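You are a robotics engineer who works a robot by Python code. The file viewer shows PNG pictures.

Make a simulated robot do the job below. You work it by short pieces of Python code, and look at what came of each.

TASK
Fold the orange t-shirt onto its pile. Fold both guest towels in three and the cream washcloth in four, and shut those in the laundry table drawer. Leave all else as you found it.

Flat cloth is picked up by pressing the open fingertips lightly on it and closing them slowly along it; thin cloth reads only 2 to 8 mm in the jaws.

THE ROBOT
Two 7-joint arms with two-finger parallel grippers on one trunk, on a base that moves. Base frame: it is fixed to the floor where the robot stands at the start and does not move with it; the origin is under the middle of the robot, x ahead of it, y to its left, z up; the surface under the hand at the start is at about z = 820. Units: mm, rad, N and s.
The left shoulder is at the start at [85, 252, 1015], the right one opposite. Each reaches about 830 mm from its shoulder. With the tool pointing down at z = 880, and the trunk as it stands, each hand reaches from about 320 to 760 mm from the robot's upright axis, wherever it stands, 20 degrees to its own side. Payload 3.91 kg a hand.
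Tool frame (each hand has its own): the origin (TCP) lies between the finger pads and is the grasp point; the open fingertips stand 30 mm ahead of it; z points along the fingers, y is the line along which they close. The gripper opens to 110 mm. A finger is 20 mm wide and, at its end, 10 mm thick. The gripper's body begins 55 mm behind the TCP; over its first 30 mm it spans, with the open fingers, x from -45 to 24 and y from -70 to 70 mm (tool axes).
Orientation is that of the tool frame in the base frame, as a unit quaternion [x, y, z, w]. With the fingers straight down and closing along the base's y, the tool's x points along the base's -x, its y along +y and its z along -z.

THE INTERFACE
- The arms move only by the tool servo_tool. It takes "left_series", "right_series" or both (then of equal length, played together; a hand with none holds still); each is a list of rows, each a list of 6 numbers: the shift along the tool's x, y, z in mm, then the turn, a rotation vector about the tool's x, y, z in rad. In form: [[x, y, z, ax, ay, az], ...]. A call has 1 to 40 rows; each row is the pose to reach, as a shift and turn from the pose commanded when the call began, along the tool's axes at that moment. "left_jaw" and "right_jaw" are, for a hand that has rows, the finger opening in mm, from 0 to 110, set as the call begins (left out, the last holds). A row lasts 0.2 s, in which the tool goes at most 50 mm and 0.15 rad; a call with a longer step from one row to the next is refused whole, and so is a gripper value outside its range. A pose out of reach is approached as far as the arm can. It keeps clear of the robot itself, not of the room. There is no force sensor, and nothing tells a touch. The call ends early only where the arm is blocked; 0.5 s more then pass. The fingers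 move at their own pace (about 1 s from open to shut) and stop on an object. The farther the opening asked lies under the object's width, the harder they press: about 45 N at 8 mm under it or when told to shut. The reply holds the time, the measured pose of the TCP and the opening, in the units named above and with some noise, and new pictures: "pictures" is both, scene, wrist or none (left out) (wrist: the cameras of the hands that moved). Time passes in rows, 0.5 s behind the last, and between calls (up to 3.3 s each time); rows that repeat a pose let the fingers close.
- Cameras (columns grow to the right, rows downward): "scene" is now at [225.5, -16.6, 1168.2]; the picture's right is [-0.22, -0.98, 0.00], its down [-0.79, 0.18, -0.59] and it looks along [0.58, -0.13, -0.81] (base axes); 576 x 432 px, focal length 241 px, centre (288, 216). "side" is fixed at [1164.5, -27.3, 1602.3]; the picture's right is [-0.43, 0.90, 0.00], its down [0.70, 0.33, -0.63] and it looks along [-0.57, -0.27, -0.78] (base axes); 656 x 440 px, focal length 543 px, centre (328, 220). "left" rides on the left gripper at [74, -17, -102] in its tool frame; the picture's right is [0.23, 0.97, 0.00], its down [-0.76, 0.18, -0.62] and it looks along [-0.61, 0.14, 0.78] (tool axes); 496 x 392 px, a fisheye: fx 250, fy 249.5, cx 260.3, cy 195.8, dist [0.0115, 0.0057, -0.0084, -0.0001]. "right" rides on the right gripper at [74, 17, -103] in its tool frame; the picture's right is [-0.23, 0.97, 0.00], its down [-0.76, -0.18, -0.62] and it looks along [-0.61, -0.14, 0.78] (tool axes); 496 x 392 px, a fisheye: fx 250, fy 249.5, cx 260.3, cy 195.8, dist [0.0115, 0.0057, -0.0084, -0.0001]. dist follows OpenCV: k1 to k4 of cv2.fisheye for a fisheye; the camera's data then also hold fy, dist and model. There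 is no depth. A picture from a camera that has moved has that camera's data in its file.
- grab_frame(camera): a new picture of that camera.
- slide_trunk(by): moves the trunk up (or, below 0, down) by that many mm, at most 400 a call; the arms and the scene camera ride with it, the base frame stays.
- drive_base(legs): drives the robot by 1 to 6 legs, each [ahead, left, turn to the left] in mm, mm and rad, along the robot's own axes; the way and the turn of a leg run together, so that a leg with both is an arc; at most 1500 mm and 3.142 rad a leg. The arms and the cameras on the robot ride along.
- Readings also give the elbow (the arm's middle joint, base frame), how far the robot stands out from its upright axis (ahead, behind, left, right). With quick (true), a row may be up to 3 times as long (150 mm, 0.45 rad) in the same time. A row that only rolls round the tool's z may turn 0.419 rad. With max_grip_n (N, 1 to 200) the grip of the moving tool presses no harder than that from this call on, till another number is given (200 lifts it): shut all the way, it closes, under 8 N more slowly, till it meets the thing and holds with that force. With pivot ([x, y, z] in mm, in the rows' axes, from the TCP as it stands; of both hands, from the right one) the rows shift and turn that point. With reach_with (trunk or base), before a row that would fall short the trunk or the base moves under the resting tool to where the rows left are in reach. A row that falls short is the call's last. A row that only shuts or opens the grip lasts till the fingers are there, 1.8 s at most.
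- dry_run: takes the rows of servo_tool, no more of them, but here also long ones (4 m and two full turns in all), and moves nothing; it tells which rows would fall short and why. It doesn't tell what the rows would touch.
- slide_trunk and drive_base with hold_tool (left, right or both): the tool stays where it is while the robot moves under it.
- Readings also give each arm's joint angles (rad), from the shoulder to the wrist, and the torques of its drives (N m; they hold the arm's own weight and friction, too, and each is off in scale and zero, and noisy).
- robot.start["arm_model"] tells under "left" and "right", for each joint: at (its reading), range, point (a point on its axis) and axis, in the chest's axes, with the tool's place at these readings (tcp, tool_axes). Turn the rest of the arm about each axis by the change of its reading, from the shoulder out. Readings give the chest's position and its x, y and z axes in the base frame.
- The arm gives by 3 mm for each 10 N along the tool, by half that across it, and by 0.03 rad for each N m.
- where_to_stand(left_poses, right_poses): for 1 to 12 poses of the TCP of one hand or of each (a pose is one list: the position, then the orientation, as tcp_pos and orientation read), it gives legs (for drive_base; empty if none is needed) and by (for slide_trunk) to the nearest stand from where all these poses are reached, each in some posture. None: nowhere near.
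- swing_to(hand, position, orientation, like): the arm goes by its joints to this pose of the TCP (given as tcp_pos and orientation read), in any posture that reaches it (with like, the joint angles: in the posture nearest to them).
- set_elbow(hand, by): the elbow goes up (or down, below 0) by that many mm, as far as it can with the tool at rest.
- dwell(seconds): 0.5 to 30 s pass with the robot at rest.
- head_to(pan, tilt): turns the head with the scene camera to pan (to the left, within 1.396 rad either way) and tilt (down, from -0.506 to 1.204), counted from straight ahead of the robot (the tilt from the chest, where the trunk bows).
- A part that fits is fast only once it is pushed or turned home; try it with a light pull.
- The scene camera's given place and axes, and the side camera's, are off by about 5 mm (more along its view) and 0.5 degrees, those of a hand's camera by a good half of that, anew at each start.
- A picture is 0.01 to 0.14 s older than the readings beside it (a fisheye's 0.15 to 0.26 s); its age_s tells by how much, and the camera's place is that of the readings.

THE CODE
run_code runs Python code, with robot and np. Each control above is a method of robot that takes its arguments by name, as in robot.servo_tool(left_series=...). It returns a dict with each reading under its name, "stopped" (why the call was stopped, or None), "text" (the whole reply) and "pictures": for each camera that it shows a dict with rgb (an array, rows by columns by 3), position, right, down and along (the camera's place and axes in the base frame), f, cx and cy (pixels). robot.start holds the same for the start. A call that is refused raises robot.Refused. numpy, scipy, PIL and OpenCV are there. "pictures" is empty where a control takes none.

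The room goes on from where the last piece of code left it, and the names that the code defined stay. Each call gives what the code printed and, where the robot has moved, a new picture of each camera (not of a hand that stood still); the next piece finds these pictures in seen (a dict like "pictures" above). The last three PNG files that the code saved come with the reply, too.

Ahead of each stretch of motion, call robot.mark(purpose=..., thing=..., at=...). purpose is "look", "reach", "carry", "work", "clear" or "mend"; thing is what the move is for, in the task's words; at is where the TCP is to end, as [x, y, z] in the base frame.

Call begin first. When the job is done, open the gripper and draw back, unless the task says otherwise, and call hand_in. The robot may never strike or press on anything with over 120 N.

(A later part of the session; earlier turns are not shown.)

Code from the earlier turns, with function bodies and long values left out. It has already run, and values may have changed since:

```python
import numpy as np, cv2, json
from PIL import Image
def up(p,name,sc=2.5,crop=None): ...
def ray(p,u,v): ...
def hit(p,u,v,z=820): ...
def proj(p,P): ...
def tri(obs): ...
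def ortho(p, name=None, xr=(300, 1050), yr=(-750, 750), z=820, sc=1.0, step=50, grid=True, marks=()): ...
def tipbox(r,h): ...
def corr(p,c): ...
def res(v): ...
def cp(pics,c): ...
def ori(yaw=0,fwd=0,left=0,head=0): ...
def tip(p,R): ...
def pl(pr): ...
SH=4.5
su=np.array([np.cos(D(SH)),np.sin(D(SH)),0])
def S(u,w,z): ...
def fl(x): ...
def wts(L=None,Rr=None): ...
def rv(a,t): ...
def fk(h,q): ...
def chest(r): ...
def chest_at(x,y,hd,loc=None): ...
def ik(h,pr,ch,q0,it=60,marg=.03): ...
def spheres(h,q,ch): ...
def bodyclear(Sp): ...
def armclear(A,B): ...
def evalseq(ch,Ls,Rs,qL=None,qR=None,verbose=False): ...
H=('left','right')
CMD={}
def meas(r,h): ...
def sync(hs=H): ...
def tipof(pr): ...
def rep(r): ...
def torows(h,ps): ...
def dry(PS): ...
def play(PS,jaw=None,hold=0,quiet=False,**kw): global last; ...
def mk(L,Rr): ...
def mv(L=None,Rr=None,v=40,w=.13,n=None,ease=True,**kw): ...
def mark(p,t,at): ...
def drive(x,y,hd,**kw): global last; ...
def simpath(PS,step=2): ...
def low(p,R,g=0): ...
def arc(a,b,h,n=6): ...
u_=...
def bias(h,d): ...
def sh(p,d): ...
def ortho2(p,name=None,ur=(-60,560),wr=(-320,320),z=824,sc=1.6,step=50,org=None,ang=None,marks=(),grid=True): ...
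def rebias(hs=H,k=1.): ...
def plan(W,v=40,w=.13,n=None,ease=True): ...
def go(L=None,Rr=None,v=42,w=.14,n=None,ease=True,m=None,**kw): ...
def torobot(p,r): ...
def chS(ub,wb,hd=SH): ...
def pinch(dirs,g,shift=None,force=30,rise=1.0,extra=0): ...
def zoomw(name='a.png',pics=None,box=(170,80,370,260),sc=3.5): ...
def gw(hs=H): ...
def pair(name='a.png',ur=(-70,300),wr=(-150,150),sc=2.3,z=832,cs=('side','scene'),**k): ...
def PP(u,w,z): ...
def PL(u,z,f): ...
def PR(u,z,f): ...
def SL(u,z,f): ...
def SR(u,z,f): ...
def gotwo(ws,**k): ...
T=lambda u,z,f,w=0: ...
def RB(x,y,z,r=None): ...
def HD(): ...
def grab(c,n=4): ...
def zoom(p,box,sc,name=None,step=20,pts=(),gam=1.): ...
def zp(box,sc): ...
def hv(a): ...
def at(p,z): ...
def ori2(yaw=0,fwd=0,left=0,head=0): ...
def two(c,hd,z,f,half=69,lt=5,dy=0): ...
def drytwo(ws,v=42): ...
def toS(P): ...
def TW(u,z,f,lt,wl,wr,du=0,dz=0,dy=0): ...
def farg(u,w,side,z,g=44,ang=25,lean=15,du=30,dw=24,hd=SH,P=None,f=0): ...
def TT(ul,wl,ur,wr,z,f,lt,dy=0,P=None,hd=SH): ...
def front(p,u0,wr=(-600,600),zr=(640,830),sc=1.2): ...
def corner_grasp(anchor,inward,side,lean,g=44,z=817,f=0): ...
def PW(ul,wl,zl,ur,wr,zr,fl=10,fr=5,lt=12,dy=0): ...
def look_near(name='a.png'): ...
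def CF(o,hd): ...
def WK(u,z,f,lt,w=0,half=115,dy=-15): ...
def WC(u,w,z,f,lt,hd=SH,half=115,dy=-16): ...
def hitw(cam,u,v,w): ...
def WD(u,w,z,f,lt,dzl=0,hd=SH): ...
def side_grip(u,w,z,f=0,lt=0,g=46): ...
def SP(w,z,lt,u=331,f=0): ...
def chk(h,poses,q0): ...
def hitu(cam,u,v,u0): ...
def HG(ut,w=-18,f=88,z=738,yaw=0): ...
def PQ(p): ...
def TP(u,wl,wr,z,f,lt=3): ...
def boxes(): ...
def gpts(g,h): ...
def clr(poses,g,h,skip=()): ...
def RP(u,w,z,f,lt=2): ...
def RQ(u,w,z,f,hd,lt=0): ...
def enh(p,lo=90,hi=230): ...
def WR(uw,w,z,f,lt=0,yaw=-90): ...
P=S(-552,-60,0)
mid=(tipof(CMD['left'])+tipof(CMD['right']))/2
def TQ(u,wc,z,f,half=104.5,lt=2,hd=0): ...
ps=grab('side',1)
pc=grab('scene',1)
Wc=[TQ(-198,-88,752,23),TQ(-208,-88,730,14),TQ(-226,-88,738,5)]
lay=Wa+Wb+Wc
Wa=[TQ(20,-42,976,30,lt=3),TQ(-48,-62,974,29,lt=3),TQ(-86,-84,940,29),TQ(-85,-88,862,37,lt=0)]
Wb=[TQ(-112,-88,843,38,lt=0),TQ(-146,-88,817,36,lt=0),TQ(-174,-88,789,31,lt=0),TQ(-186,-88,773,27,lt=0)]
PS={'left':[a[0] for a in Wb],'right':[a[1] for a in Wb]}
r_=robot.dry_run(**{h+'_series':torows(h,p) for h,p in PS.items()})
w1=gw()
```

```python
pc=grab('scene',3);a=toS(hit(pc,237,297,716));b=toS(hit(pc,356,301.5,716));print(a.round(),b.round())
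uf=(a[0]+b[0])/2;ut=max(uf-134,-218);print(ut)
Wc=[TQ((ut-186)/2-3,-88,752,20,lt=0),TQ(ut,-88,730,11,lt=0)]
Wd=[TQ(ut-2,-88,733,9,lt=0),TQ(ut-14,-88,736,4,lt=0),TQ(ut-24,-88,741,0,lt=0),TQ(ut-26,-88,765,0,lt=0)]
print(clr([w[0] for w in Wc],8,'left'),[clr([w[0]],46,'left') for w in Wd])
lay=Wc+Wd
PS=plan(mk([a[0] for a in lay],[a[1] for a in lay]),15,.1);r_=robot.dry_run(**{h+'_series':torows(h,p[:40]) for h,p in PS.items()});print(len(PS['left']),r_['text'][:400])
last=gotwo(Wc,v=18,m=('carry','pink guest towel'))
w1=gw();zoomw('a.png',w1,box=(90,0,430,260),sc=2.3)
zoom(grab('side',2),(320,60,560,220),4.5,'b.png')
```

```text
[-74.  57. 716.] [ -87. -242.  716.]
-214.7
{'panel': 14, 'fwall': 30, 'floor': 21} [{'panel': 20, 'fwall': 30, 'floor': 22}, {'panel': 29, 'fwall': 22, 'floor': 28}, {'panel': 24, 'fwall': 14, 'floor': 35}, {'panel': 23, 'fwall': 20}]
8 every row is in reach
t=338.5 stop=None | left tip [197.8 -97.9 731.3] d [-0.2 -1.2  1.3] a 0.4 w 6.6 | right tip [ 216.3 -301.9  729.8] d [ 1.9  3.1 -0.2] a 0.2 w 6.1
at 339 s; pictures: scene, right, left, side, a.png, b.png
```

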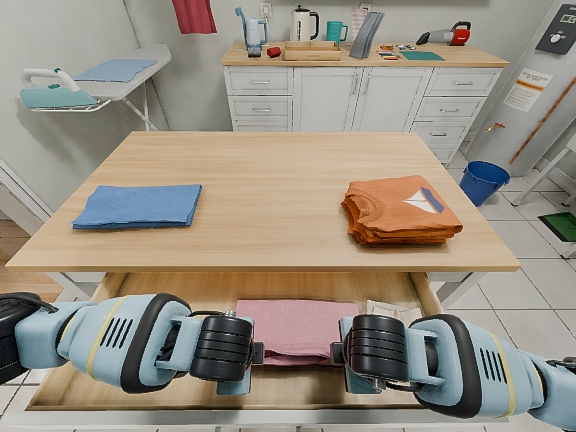

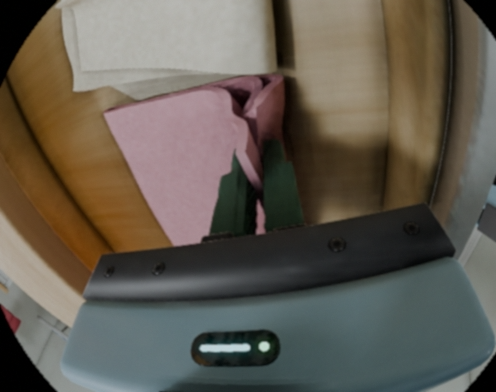

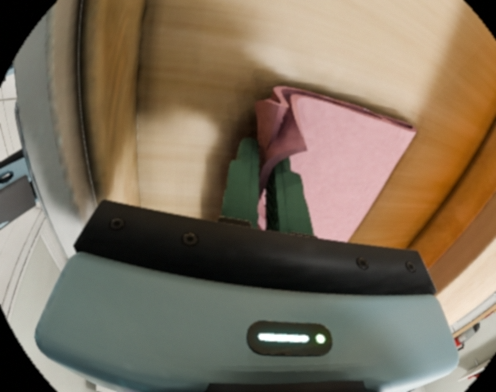

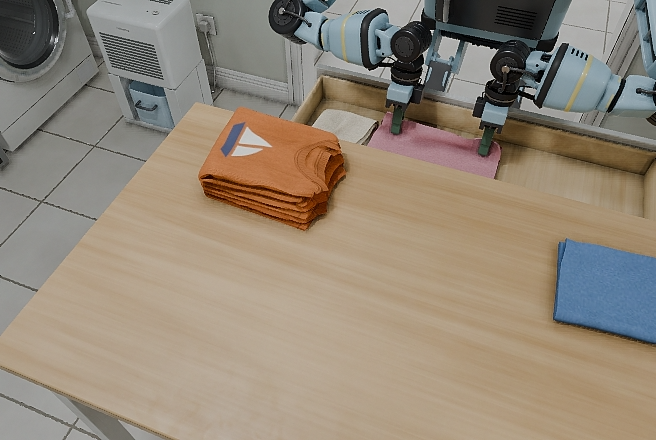

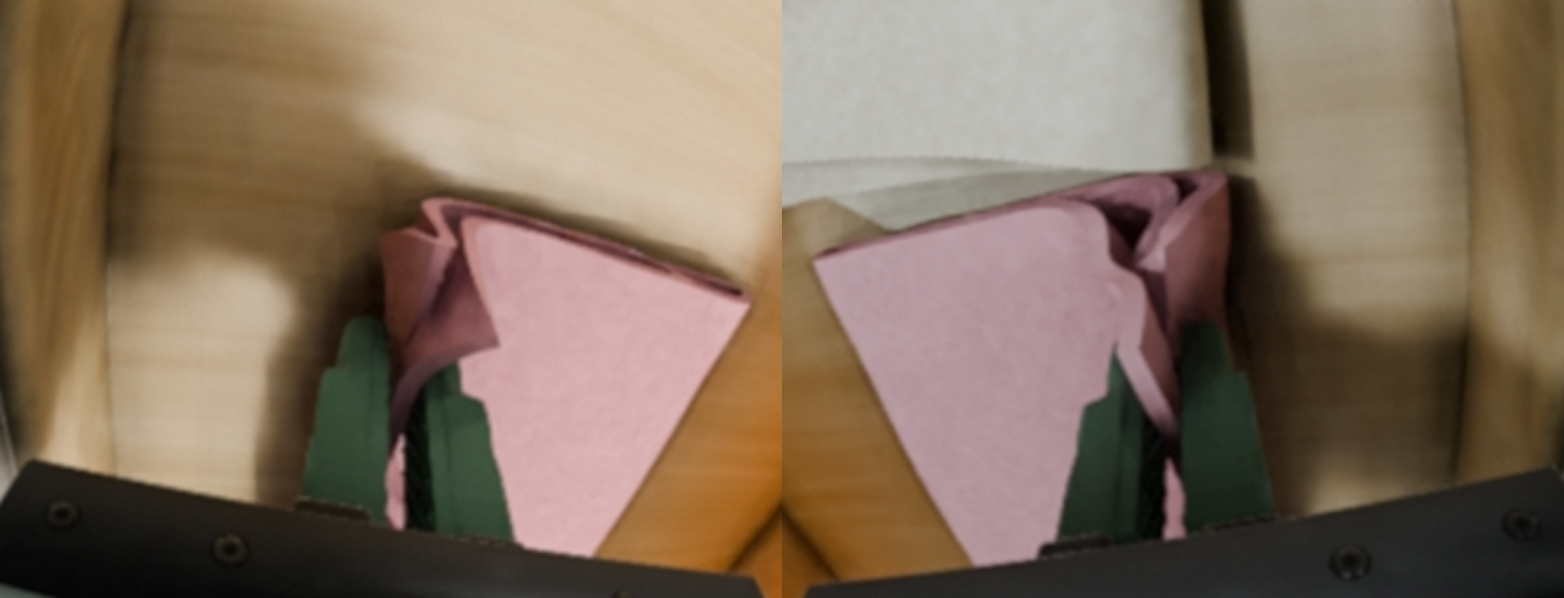

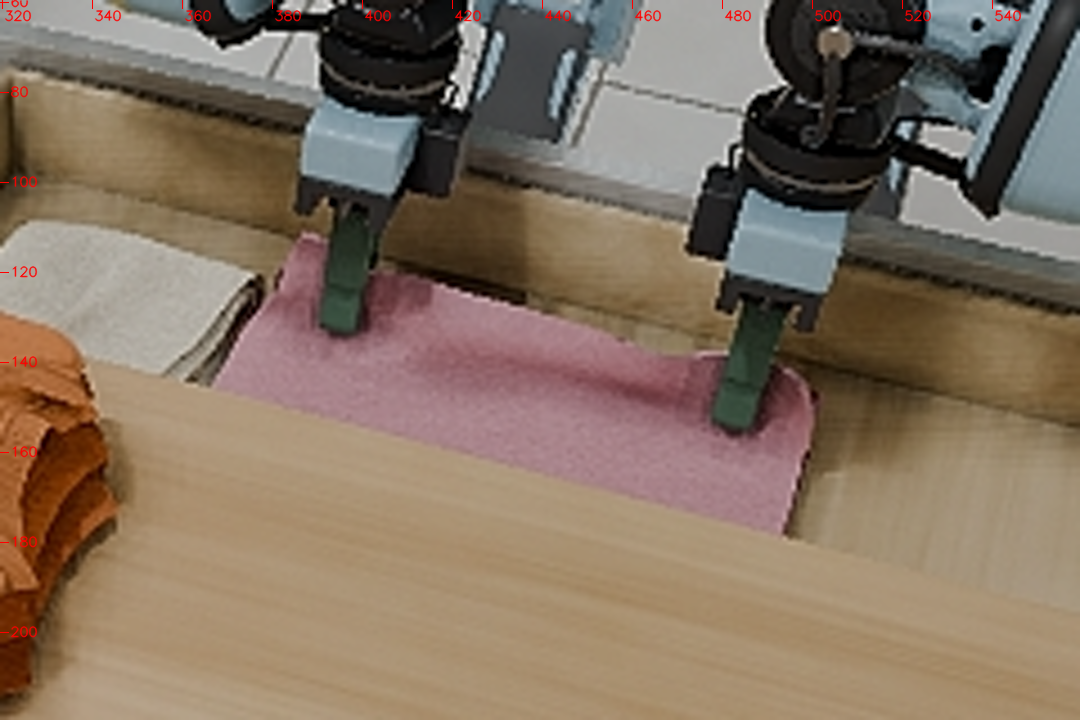

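```python
Wd=[TQ(ut-2,-88,733,9,lt=0),TQ(ut-15,-88,736,4,lt=0),TQ(ut-28,-88,740,0,lt=0),TQ(ut-31,-88,765,-1,lt=0),TQ(ut-20,-88,805,2,lt=0)]
print([clr([w[0]],46,'left') for w in Wd])
last=gotwo(Wd,v=[4,9,10,25,35],w=.1,ease=False,jaw=46,m=('clear','pink guest towel'))
w1=gw();zoomw('a.png',w1,box=(90,0,430,260),sc=2.3)
zoom(grab('side',2),(320,60,560,220),4.5,'b.png')
```

```text
[{'panel': 20, 'fwall': 30, 'floor': 22}, {'panel': 29, 'fwall': 21, 'floor': 28}, {'panel': 20, 'fwall': 10, 'floor': 34}, {'panel': 19, 'fwall': 15}, {}]
t=340.2 stop=None | left tip [178.4 -98.8 805. ] d [ 0.6 -0.6  0. ] a 0.4 w 45.5 | right tip [ 197.  -304.4  800.2] d [ 2.7  2.  -4.8] a 0.3 w 46.4
at 340 s; pictures: scene, right, left, side, a.png, b.png
```

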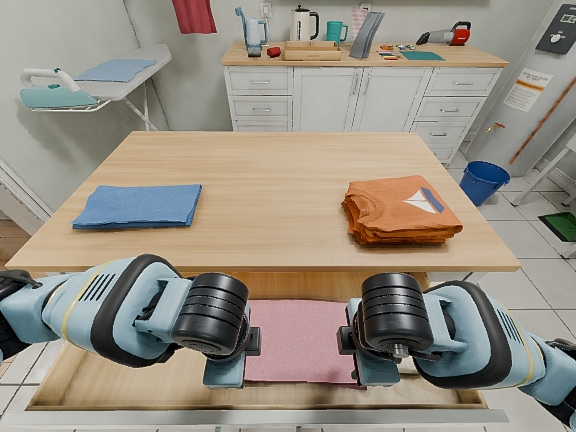

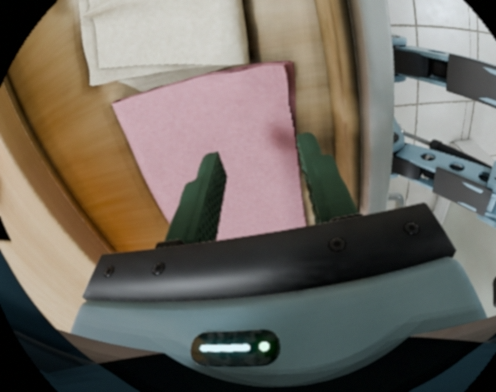

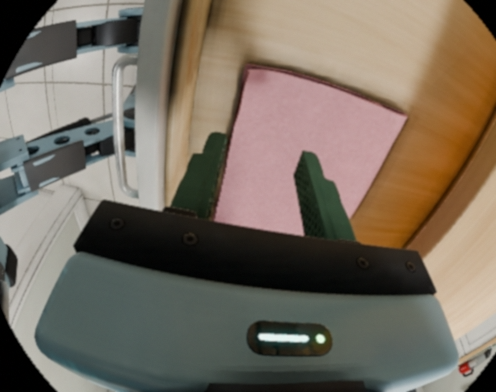

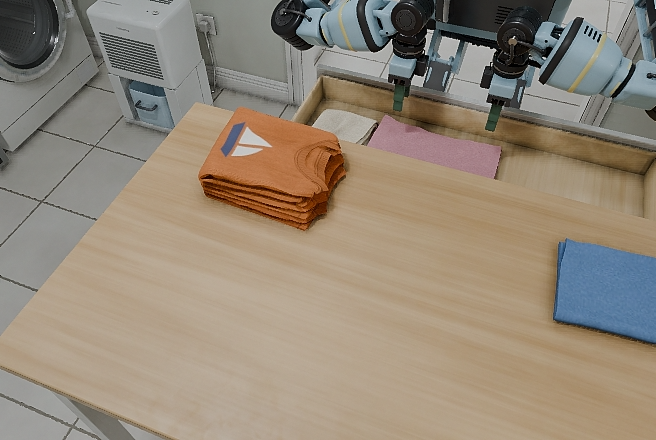

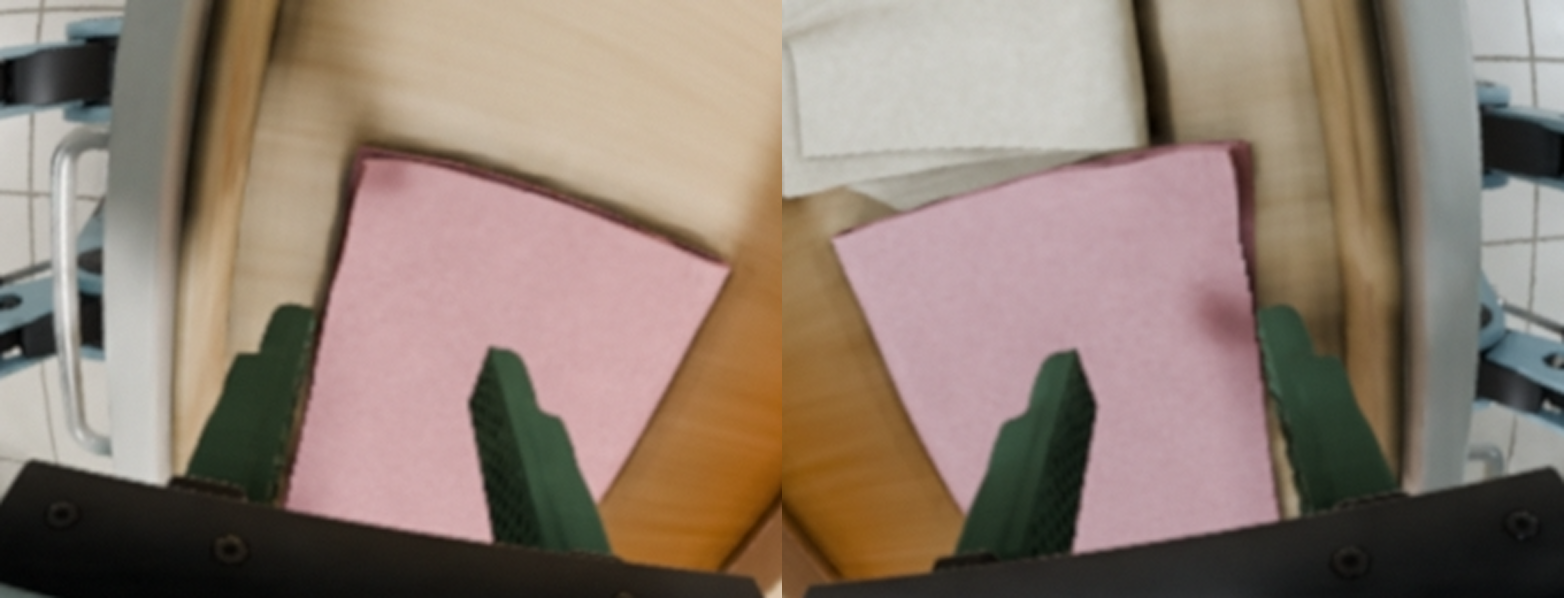

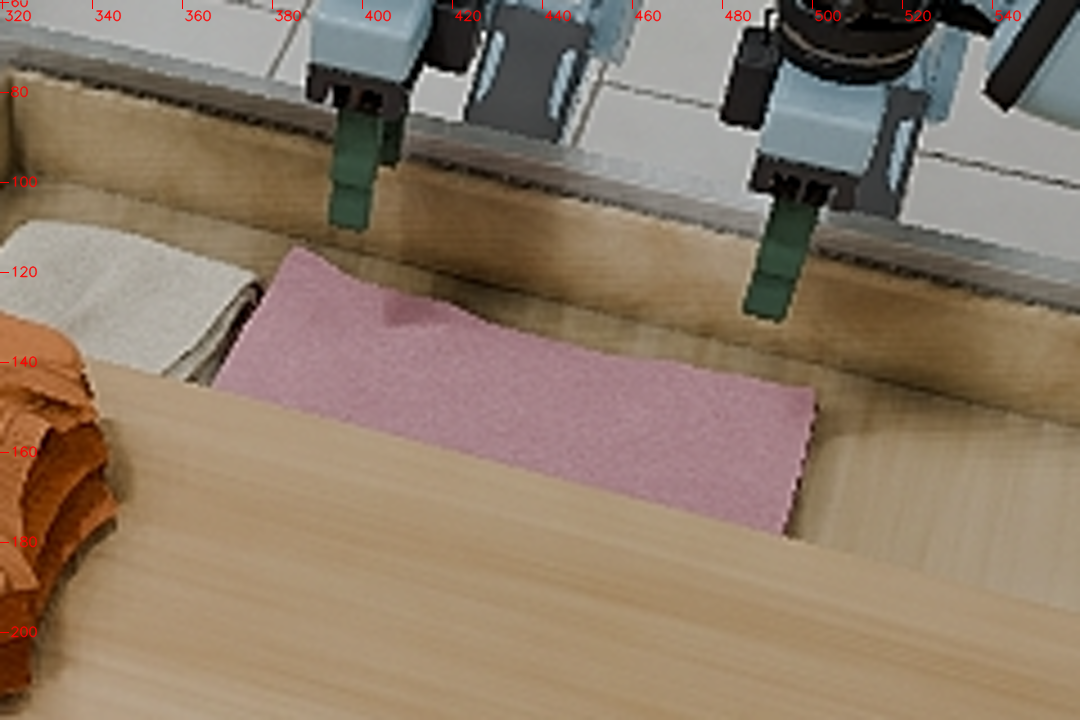

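```python
l=grab('left',6);r=grab('right',6);ps=grab('side',6)
zoom(l,(0,0,180,230),4.5,'a.png');zoom(r,(360,0,496,240),4.5,'b.png');zoom(ps,(400,20,560,130),7,'c.png')
print(toS(l['position']).round(),toS(r['position']).round())
```

```text
[-256.   90.  936.] [-254. -264.  930.]
at 340 s; pictures: a.png, b.png, c.png
```

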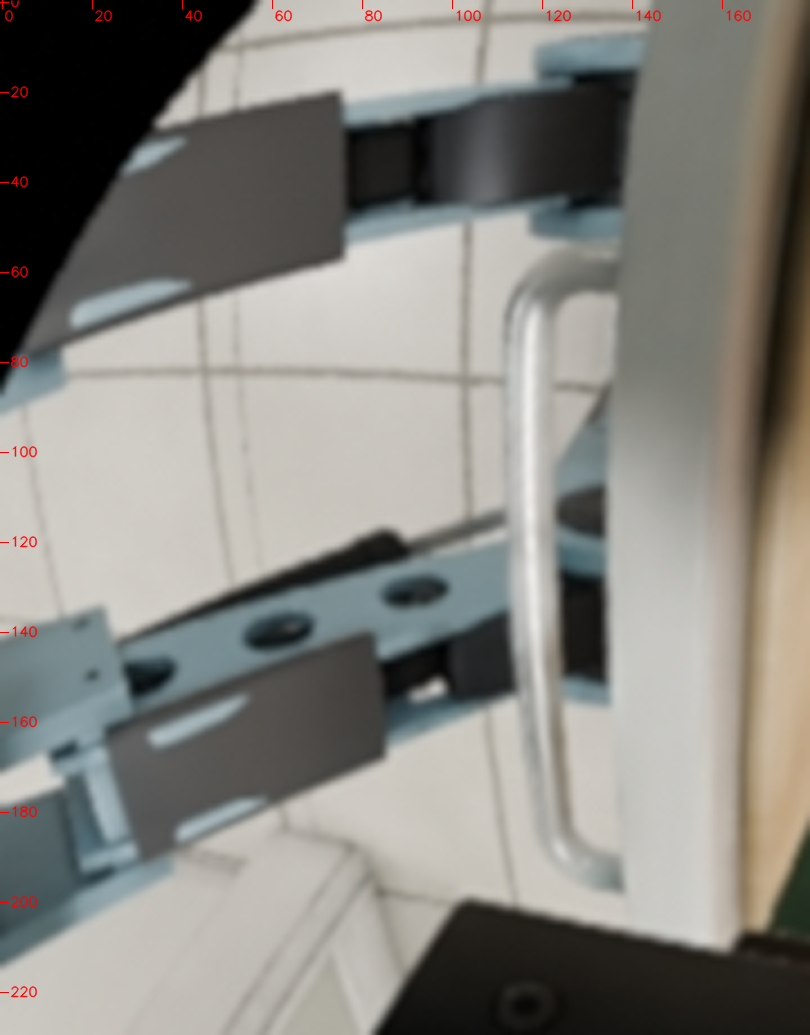

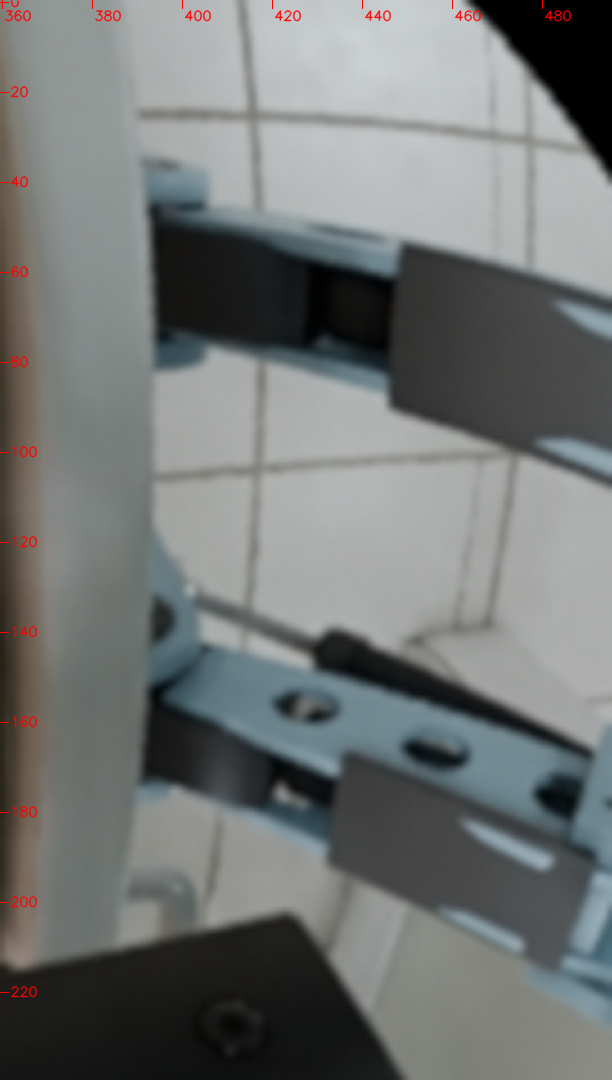

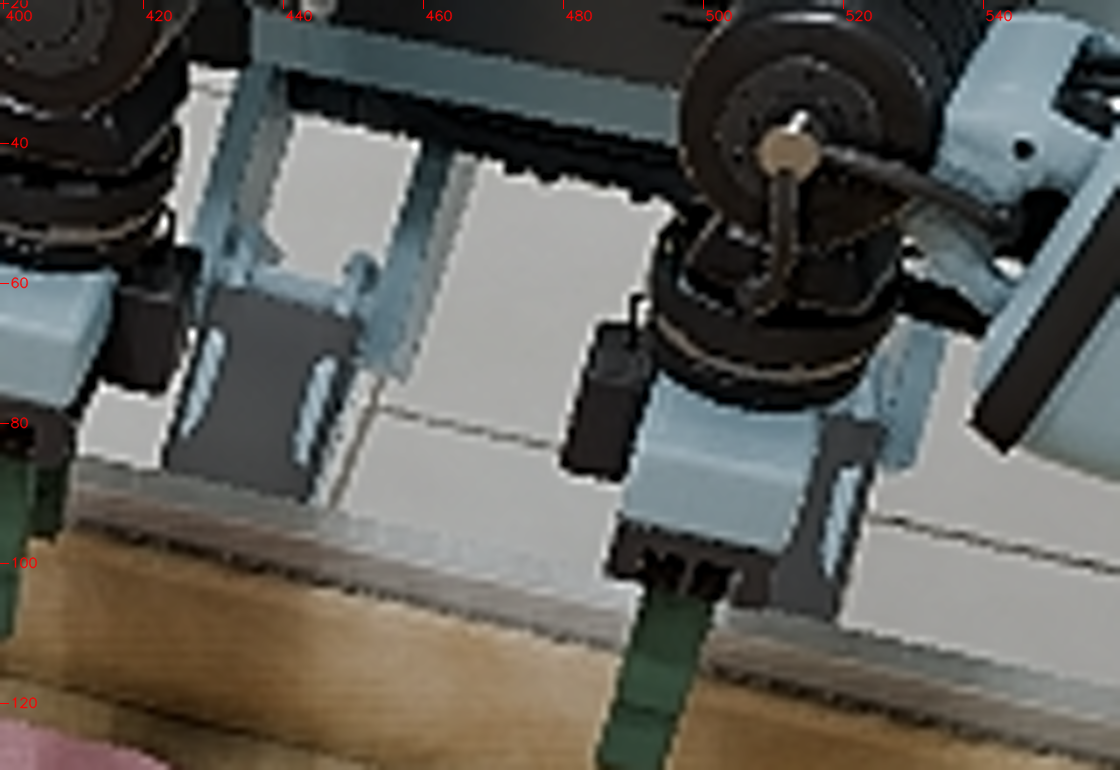

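```python
for nm,obs in [('L thigh plate low inner',[(l,76,57),(r,436,167)]),('L plate low outer',[(l,75,20),(r,432,191)]),('R plate low inner',[(l,82,140),(r,446,90)]),('R plate top inner',[(l,22,163),(ps,451,66)])]:
    t=tri(obs);print(nm,toS(t[0]).round(),t[1])
pc=grab('scene',8)
Image.fromarray(np.hstack([ortho2(p,None,ur=(20,270),wr=(160,520),z=830,sc=2.1) for p in(ps,pc)])).save('a.png')
```

```text
L thigh plate low inner [-526.   16.  571.] [0.6, 0.6]
L plate low outer [-531.   78.  571.] [0.1, 0.1]
R plate low inner [-527. -138.  570.] [0.6, 0.6]
R plate top inner [-595. -133.  671.] [1.4, 1.4]
at 340 s; pictures: a.png
```

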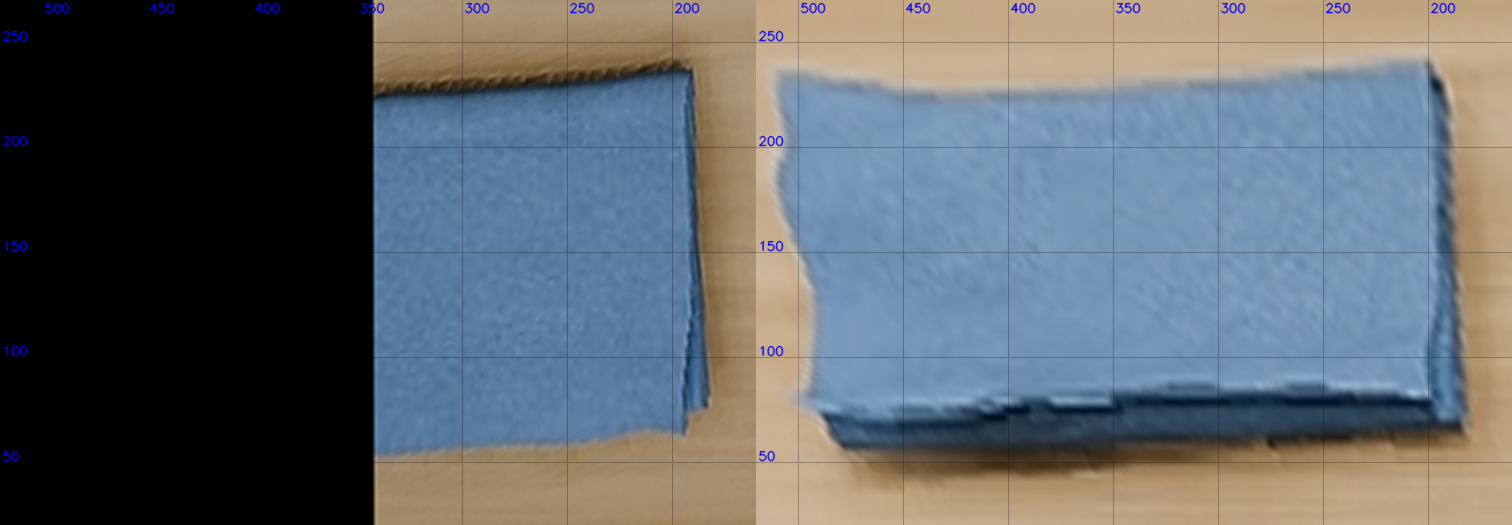

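```python
last=gotwo([TQ(-185,-65,868,7),TQ(-30,-2,900,16)],v=44,jaw=56,m=('reach','blue guest towel'))
mark('reach','blue guest towel',S(80,441,850))
P=S(-536,275,0);last=drive(P[0],P[1],SH)
print(toS(np.r_[last['robot x, y, heading'][:2],0]),[toS(tipof(CMD[h])).round() for h in H])
l=grab('left',6);r=grab('right',6);pc=grab('scene',6)
Image.fromarray(np.hstack([ortho2(l,None,ur=(30,170),wr=(360,520),z=827,sc=4.5,step=20),ortho2(r,None,ur=(30,170),wr=(150,310),z=827,sc=4.5,step=20)])).save('a.png')
Image.fromarray(ortho2(pc,None,ur=(-340,-20),wr=(-450,420),z=712,sc=1.6)).save('b.png')
```

```text
NOT MOVED 7 right hand would fall short: row 1, 2, 3 (row 1: joint 6, 7 at its end (1 is at the shoulder); short by 11.0 mm and 0.017 rad; another posture of the arm reaches the last pose; with reach_with the robot looks for a place from which the rows are in reach) (22, 110, 57)
Traceback (most recent call last):
  File "code157", line 1, in <module>
    last=gotwo([TQ(-185,-65,868,7),TQ(-30,-2,900,16)],v=44,jaw=56,m=('reach','blue guest towel'))
  File "code38", line 5, in gotwo
    def gotwo(ws,**k): return go([a[0] for a in ws],[a[1] for a in ws],**k)
                              ~~^^^^^^^^^^^^^^^^^^^^^^^^^^^^^^^^^^^^^^^^^^^
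  File "code25", line 20, in go
    print('NOT MOVED',len(next(iter(PS.values()))),r['text'],simpath(PS));raise RuntimeError('reach')
                                                                          ^^^^^^^^^^^^^^^^^^^^^^^^^^^
RuntimeError: reach
at 340 s; pictures: scene, side
```

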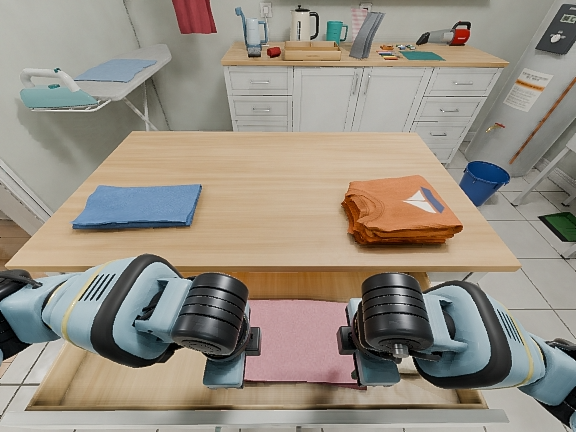

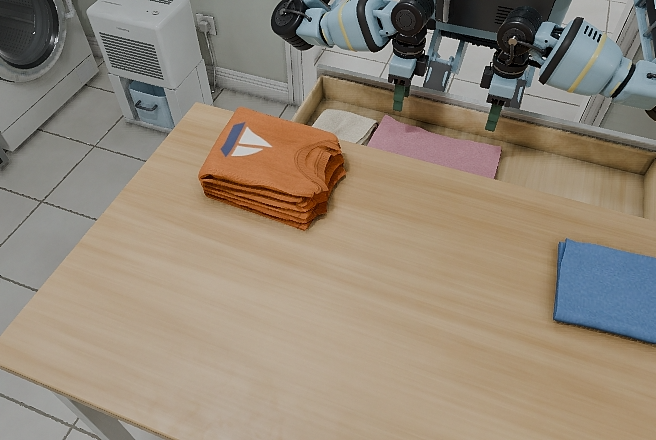

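```python
print(last['left_joint angles'],last['right_joint angles'],toS(np.array(last['left_elbow'])),toS(np.array(last['right_elbow'])))
for ws in ([TQ(-185,-78,812,9,lt=3),TQ(-120,-50,852,15,lt=5),TQ(-30,-2,900,16,lt=4)],[TQ(-170,-75,815,12,lt=0),TQ(-110,-45,856,16,lt=2),TQ(-30,-2,900,16,lt=3)]):
    PS=plan(mk([a[0] for a in ws],[a[1] for a in ws]),44,.14);r_=robot.dry_run(**{h+'_series':torows(h,p[:40]) for h,p in PS.items()});print(len(PS['left']),r_['text'][:400],simpath(PS),clr(PS['right'],56,'right'))
```

```text
[1.541, 0.48, -1.438, 2.278, 1.112, -1.773, 0.145] [1.152, 0.576, -1.04, 2.368, -2.197, 2.011, 3.009] [-222.3  319.7  975.9] [-297.1 -470.5  903.5]
7 every row is in reach (2, 121, 54) {}
7 every row is in reach (7, 121, 51) {}
at 340 s; pictures: scene, side
```

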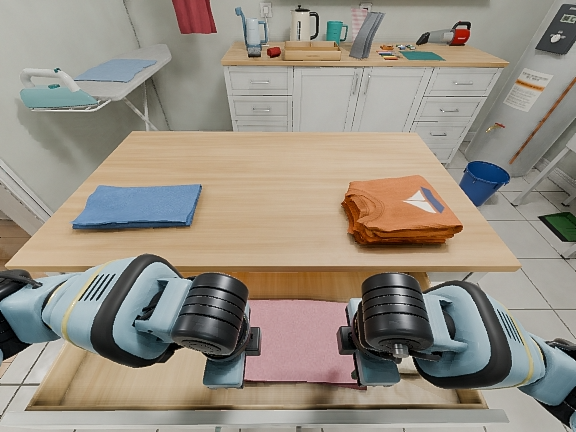

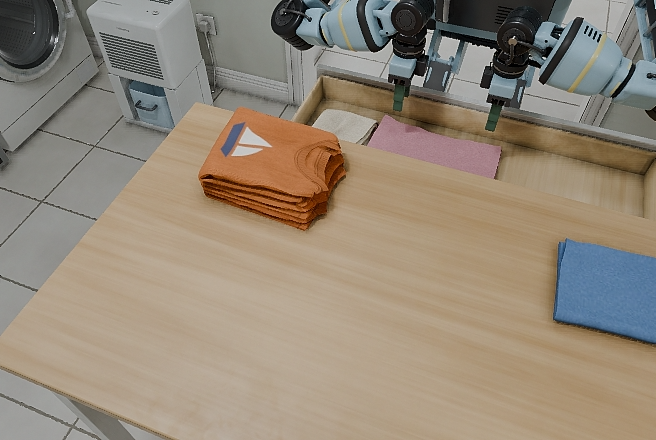

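```python
last=gotwo([TQ(-185,-78,812,9,lt=3),TQ(-120,-50,852,15,lt=5),TQ(-30,-2,900,16,lt=4)],v=44,jaw=56,m=('reach','blue guest towel'))
mark('reach','blue guest towel',S(80,441,850))
P=S(-536,275,0);last=drive(P[0],P[1],SH)
print(toS(np.r_[last['robot x, y, heading'][:2],0]),[toS(tipof(CMD[h])).round() for h in H],last['right_joint angles'])
l=grab('left',6);r=grab('right',6);pc=grab('scene',6)
Image.fromarray(np.hstack([ortho2(l,None,ur=(30,170),wr=(360,520),z=827,sc=4.5,step=20),ortho2(r,None,ur=(30,170),wr=(150,310),z=827,sc=4.5,step=20)])).save('a.png')
Image.fromarray(ortho2(pc,None,ur=(-340,-20),wr=(-450,420),z=712,sc=1.6)).save('b.png')
```

```text
t=342.1 stop=None | left tip [377.4   5.4 901.3] d [2.1 1.9 1.3] a 0.2 w 55.4 | right tip [ 393.8 -207.   897.6] d [ 2.3 -2.4 -2.4] a 0.4 w 56.4 
None [-145.2, 148.8, 0.079] [-97.8, 151.2, 1132.7]
t=345.8 stop=None | left tip [370.1 352.4 901. ] d [0. 0. 0.] a 0.0 w 55.4 | right tip [384.1 140.3 896.6] d [0. 0. 0.] a 0.0 w 56.4 
[-537.5  288.1    0. ] [array([ -8., 451., 901.]), array([-10., 238., 897.])] [1.532, 0.279, -0.972, 1.81, -2.274, 1.899, 2.719]
at 346 s; pictures: scene, right, left, side, a.png, b.png
```

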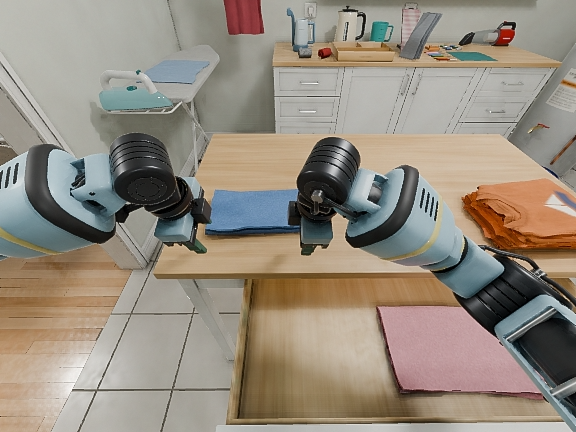

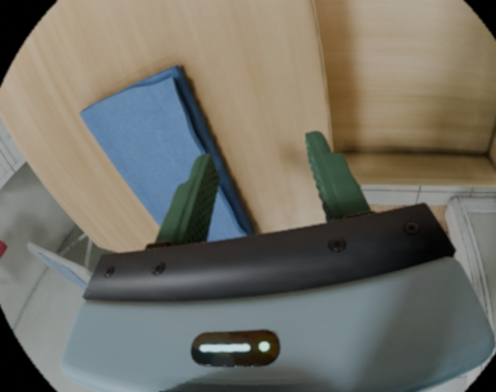

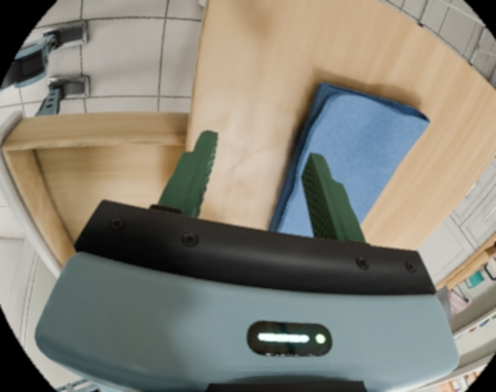

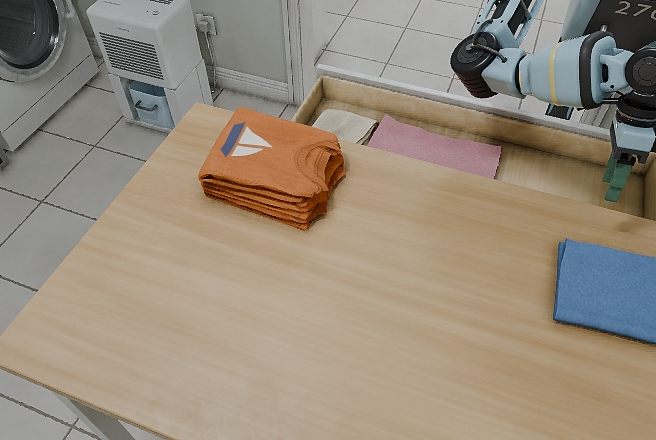

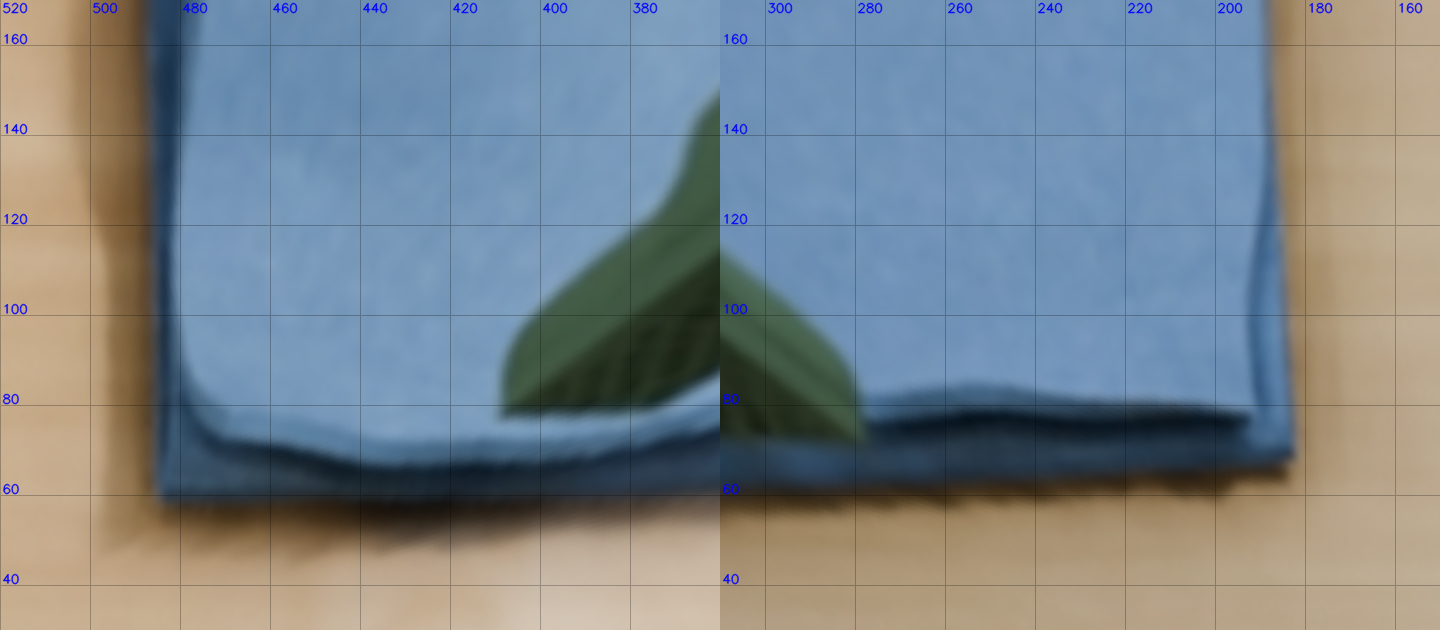

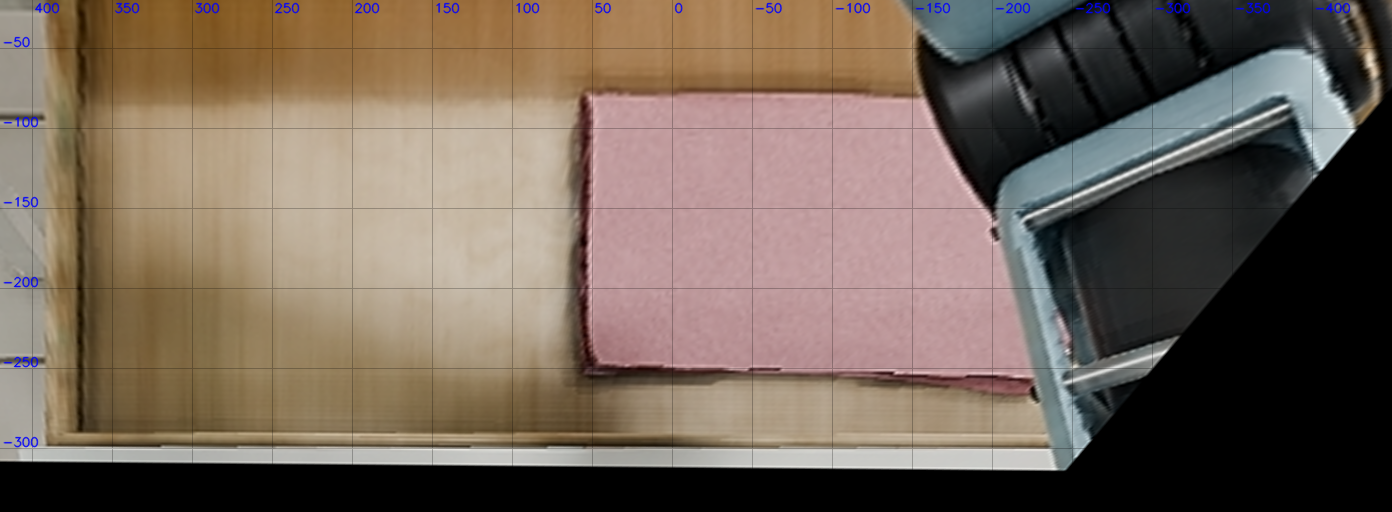

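```python
hdp=SH+2.4
gl=low(S(77,438.5,817),ori2(-90,6,-2,hdp),56);gr=low(S(86,229.5,817),ori2(90,6,2,hdp),56)
def seqB(du=0,dw=0):
    T=lambda u,w,*a,**k:TQ(u+du,w+dw,*a,**k)
    return [T(-86,214,940,27),T(-85,214,862,35,lt=0),T(-112,214,843,35,lt=0),T(-146,214,817,33,lt=0),T(-174,214,789,28,lt=0),T(-186,214,773,24,lt=0),T(-203,214,752,18,lt=0),T(-215,214,730,11,lt=0),T(-230,214,736,4,lt=0),T(-243,214,740,1,lt=0),T(-243,214,765,1,lt=1),T(-205,214,812,9,lt=3)]
pre=[(gl,gr),TQ(120,332,915,25,lt=3),TQ(90,320,976,30,lt=3),TQ(-48,230,974,29,lt=3)]
for du,dw in[(0,0),(20,70),(45,70)]:
    lay=pre+seqB(du,dw)
    PS=plan(mk([a[0] for a in lay],[a[1] for a in lay]),40,.14);r_=robot.dry_run(**{h+'_series':torows(h,p[:40]) for h,p in PS.items()});print(du,dw,len(PS['left']),r_['text'][:500],simpath(PS))
```

```text
0 0 25 right hand would fall short: row 18, 19 (row 18: joint 4 at its end (1 is at the shoulder); short by 21.0 mm and 0.017 rad; another posture of the arm reaches the last pose; with reach_with the robot looks for a place from which the rows are in reach) (12, 86, 46)
20 70 26 every row is in reach (6, 100, 49)
45 70 27 every row is in reach (0, 127, 49)
at 346 s; pictures: scene, side
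```

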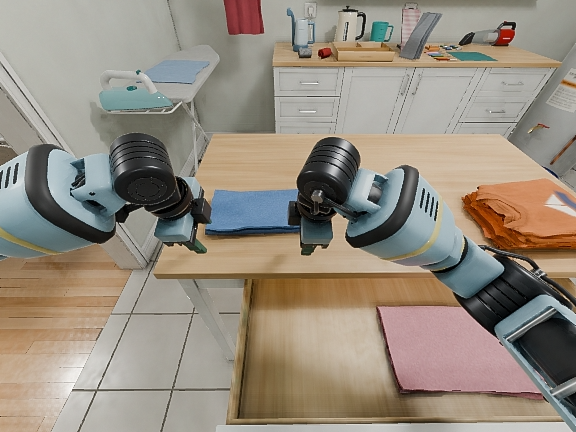

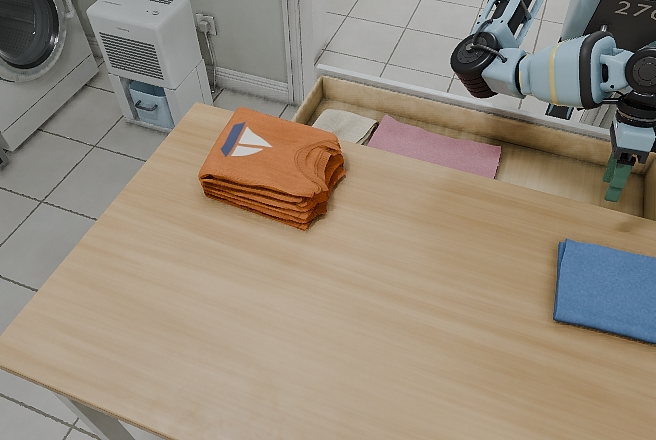

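```python
last=gotwo([(u_(sh(gl,-su*8),50),u_(sh(gr,-su*8),50)),(u_(gl,22),u_(gr,22)),(gl,gr)],v=[38,20,9],m=('reach','blue guest towel'))
w0=gw()
d=hv(hdp)+np.array([0,0,-.09])
pinch({'left':d,'right':d},54,shift=19,force=40,rise=0)
w1=gw()
zoomw('a.png',w0,box=(130,30,410,260),sc=2.7);zoomw('b.png',w1,box=(130,30,410,260),sc=2.7)
```

```text
t=347.5 stop=None | left tip [456.  346.8 825.7] d [ 0.1 -0.3  4.6] a 0.7 w 55.6 | right tip [480.9 139.3 825.8] d [-0.2  0.1  4.7] a 0.4 w 56.2 
t=351.0 stop=None | left tip [474.6 349.  827.2] d [-0.1 -0.1  7.8] a 0.7 w 18.1 | right tip [498.6 144.6 827.3] d [-1.3  2.8  7.9] a 0.6 w 15.3 
t=351.6 stop=None | left tip [474.  348.3 828.2] d [-1.8 -1.1  8.9] a 0.9 w 13.0 | right tip [498.9 145.  829.6] d [-2.1  3.3 10.3] a 0.4 w 8.9
at 352 s; pictures: scene, right, left, side, a.png, b.png
```

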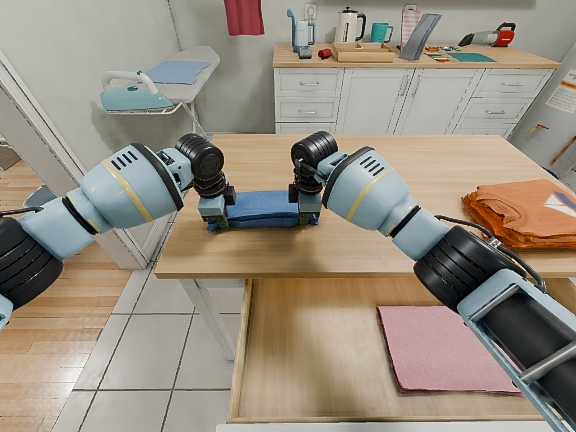

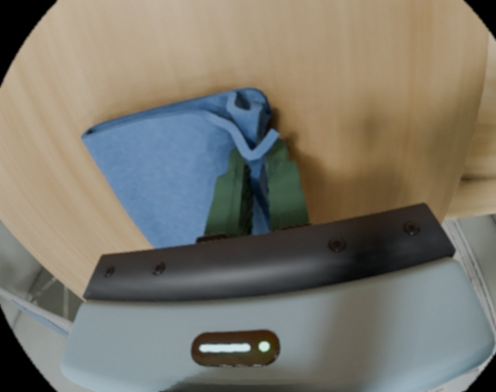

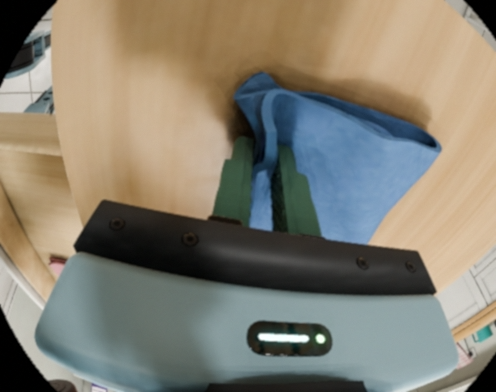

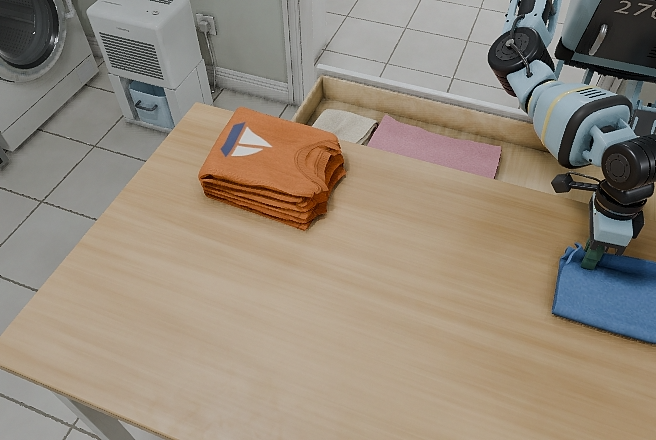

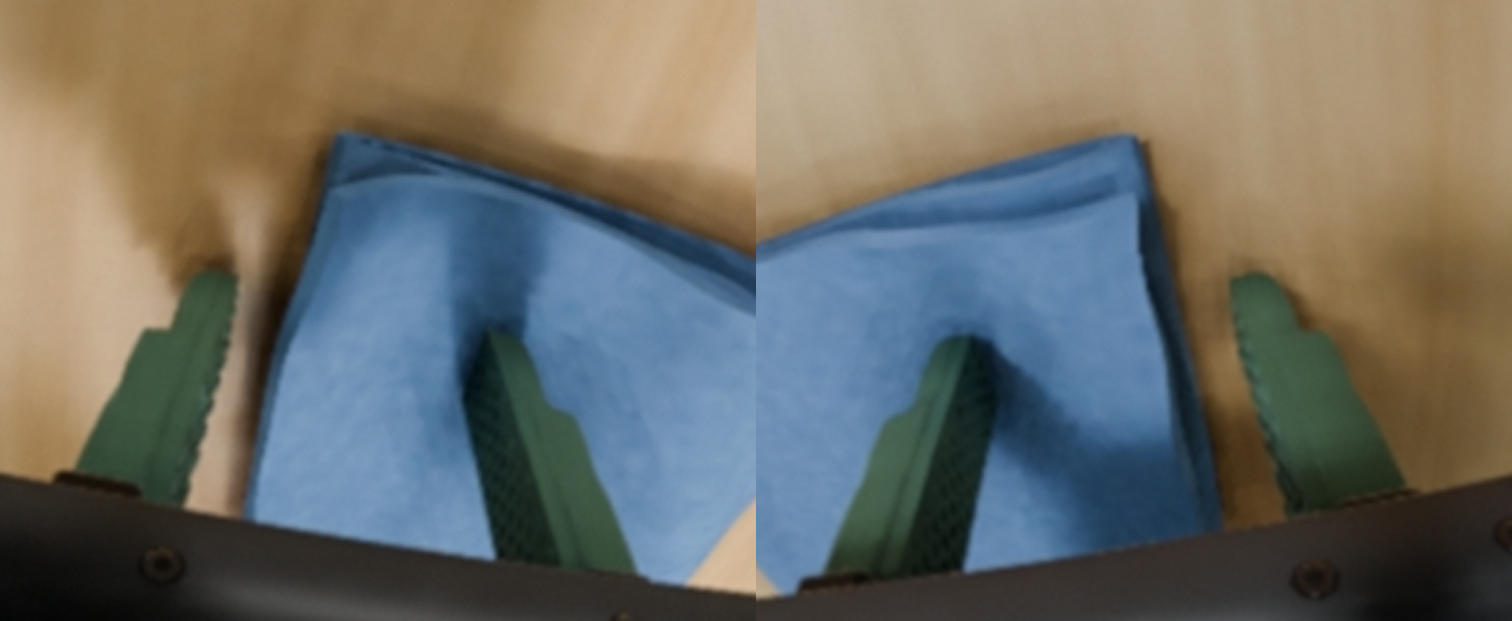

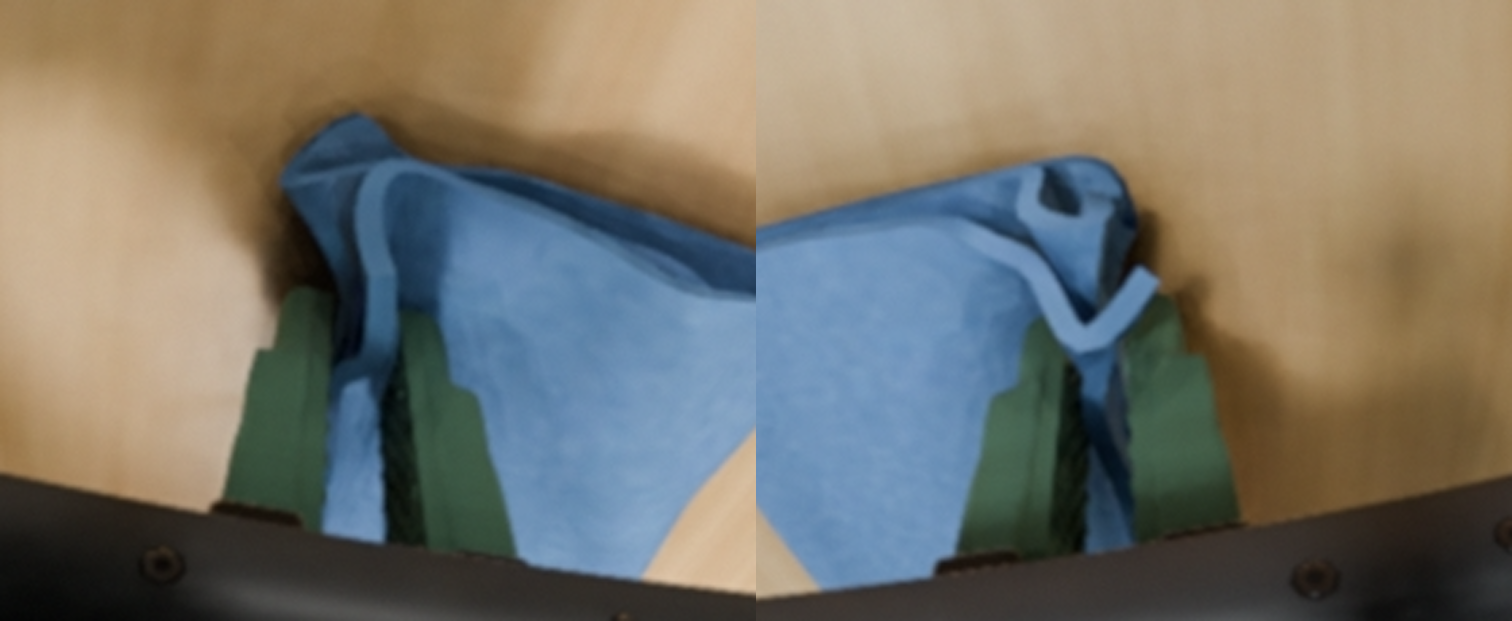

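```python
mid=(tipof(CMD['left'])+tipof(CMD['right']))/2;print(toS(mid),np.linalg.norm(tipof(CMD['left'])-tipof(CMD['right'])))
last=gotwo([TQ(105,335,858,12,hd=2.4),TQ(118,332,915,25,lt=3,hd=1.5),TQ(95,322,966,30,lt=3,hd=.5),TQ(50,305,982,30,lt=3)],v=[16,26,30,30],m=('carry','blue guest towel'))
w1=gw();zoomw('a.png',w1,box=(110,0,430,260),sc=2.4)
zoom(grab('scene',1),(170,130,370,270),5,'c.png')
```

```text
[101.5 334.8 819.3] 209.19369015340789
t=354.1 stop=None | left tip [429.6 316.6 984.1] d [-1.3  0.6  2.2] a 0.2 w 6.6 | right tip [446.6 108.4 983.5] d [-0.7  0.7  1.5] a 0.1 w 7.0
at 355 s; pictures: scene, right, left, side, a.png, c.png
```

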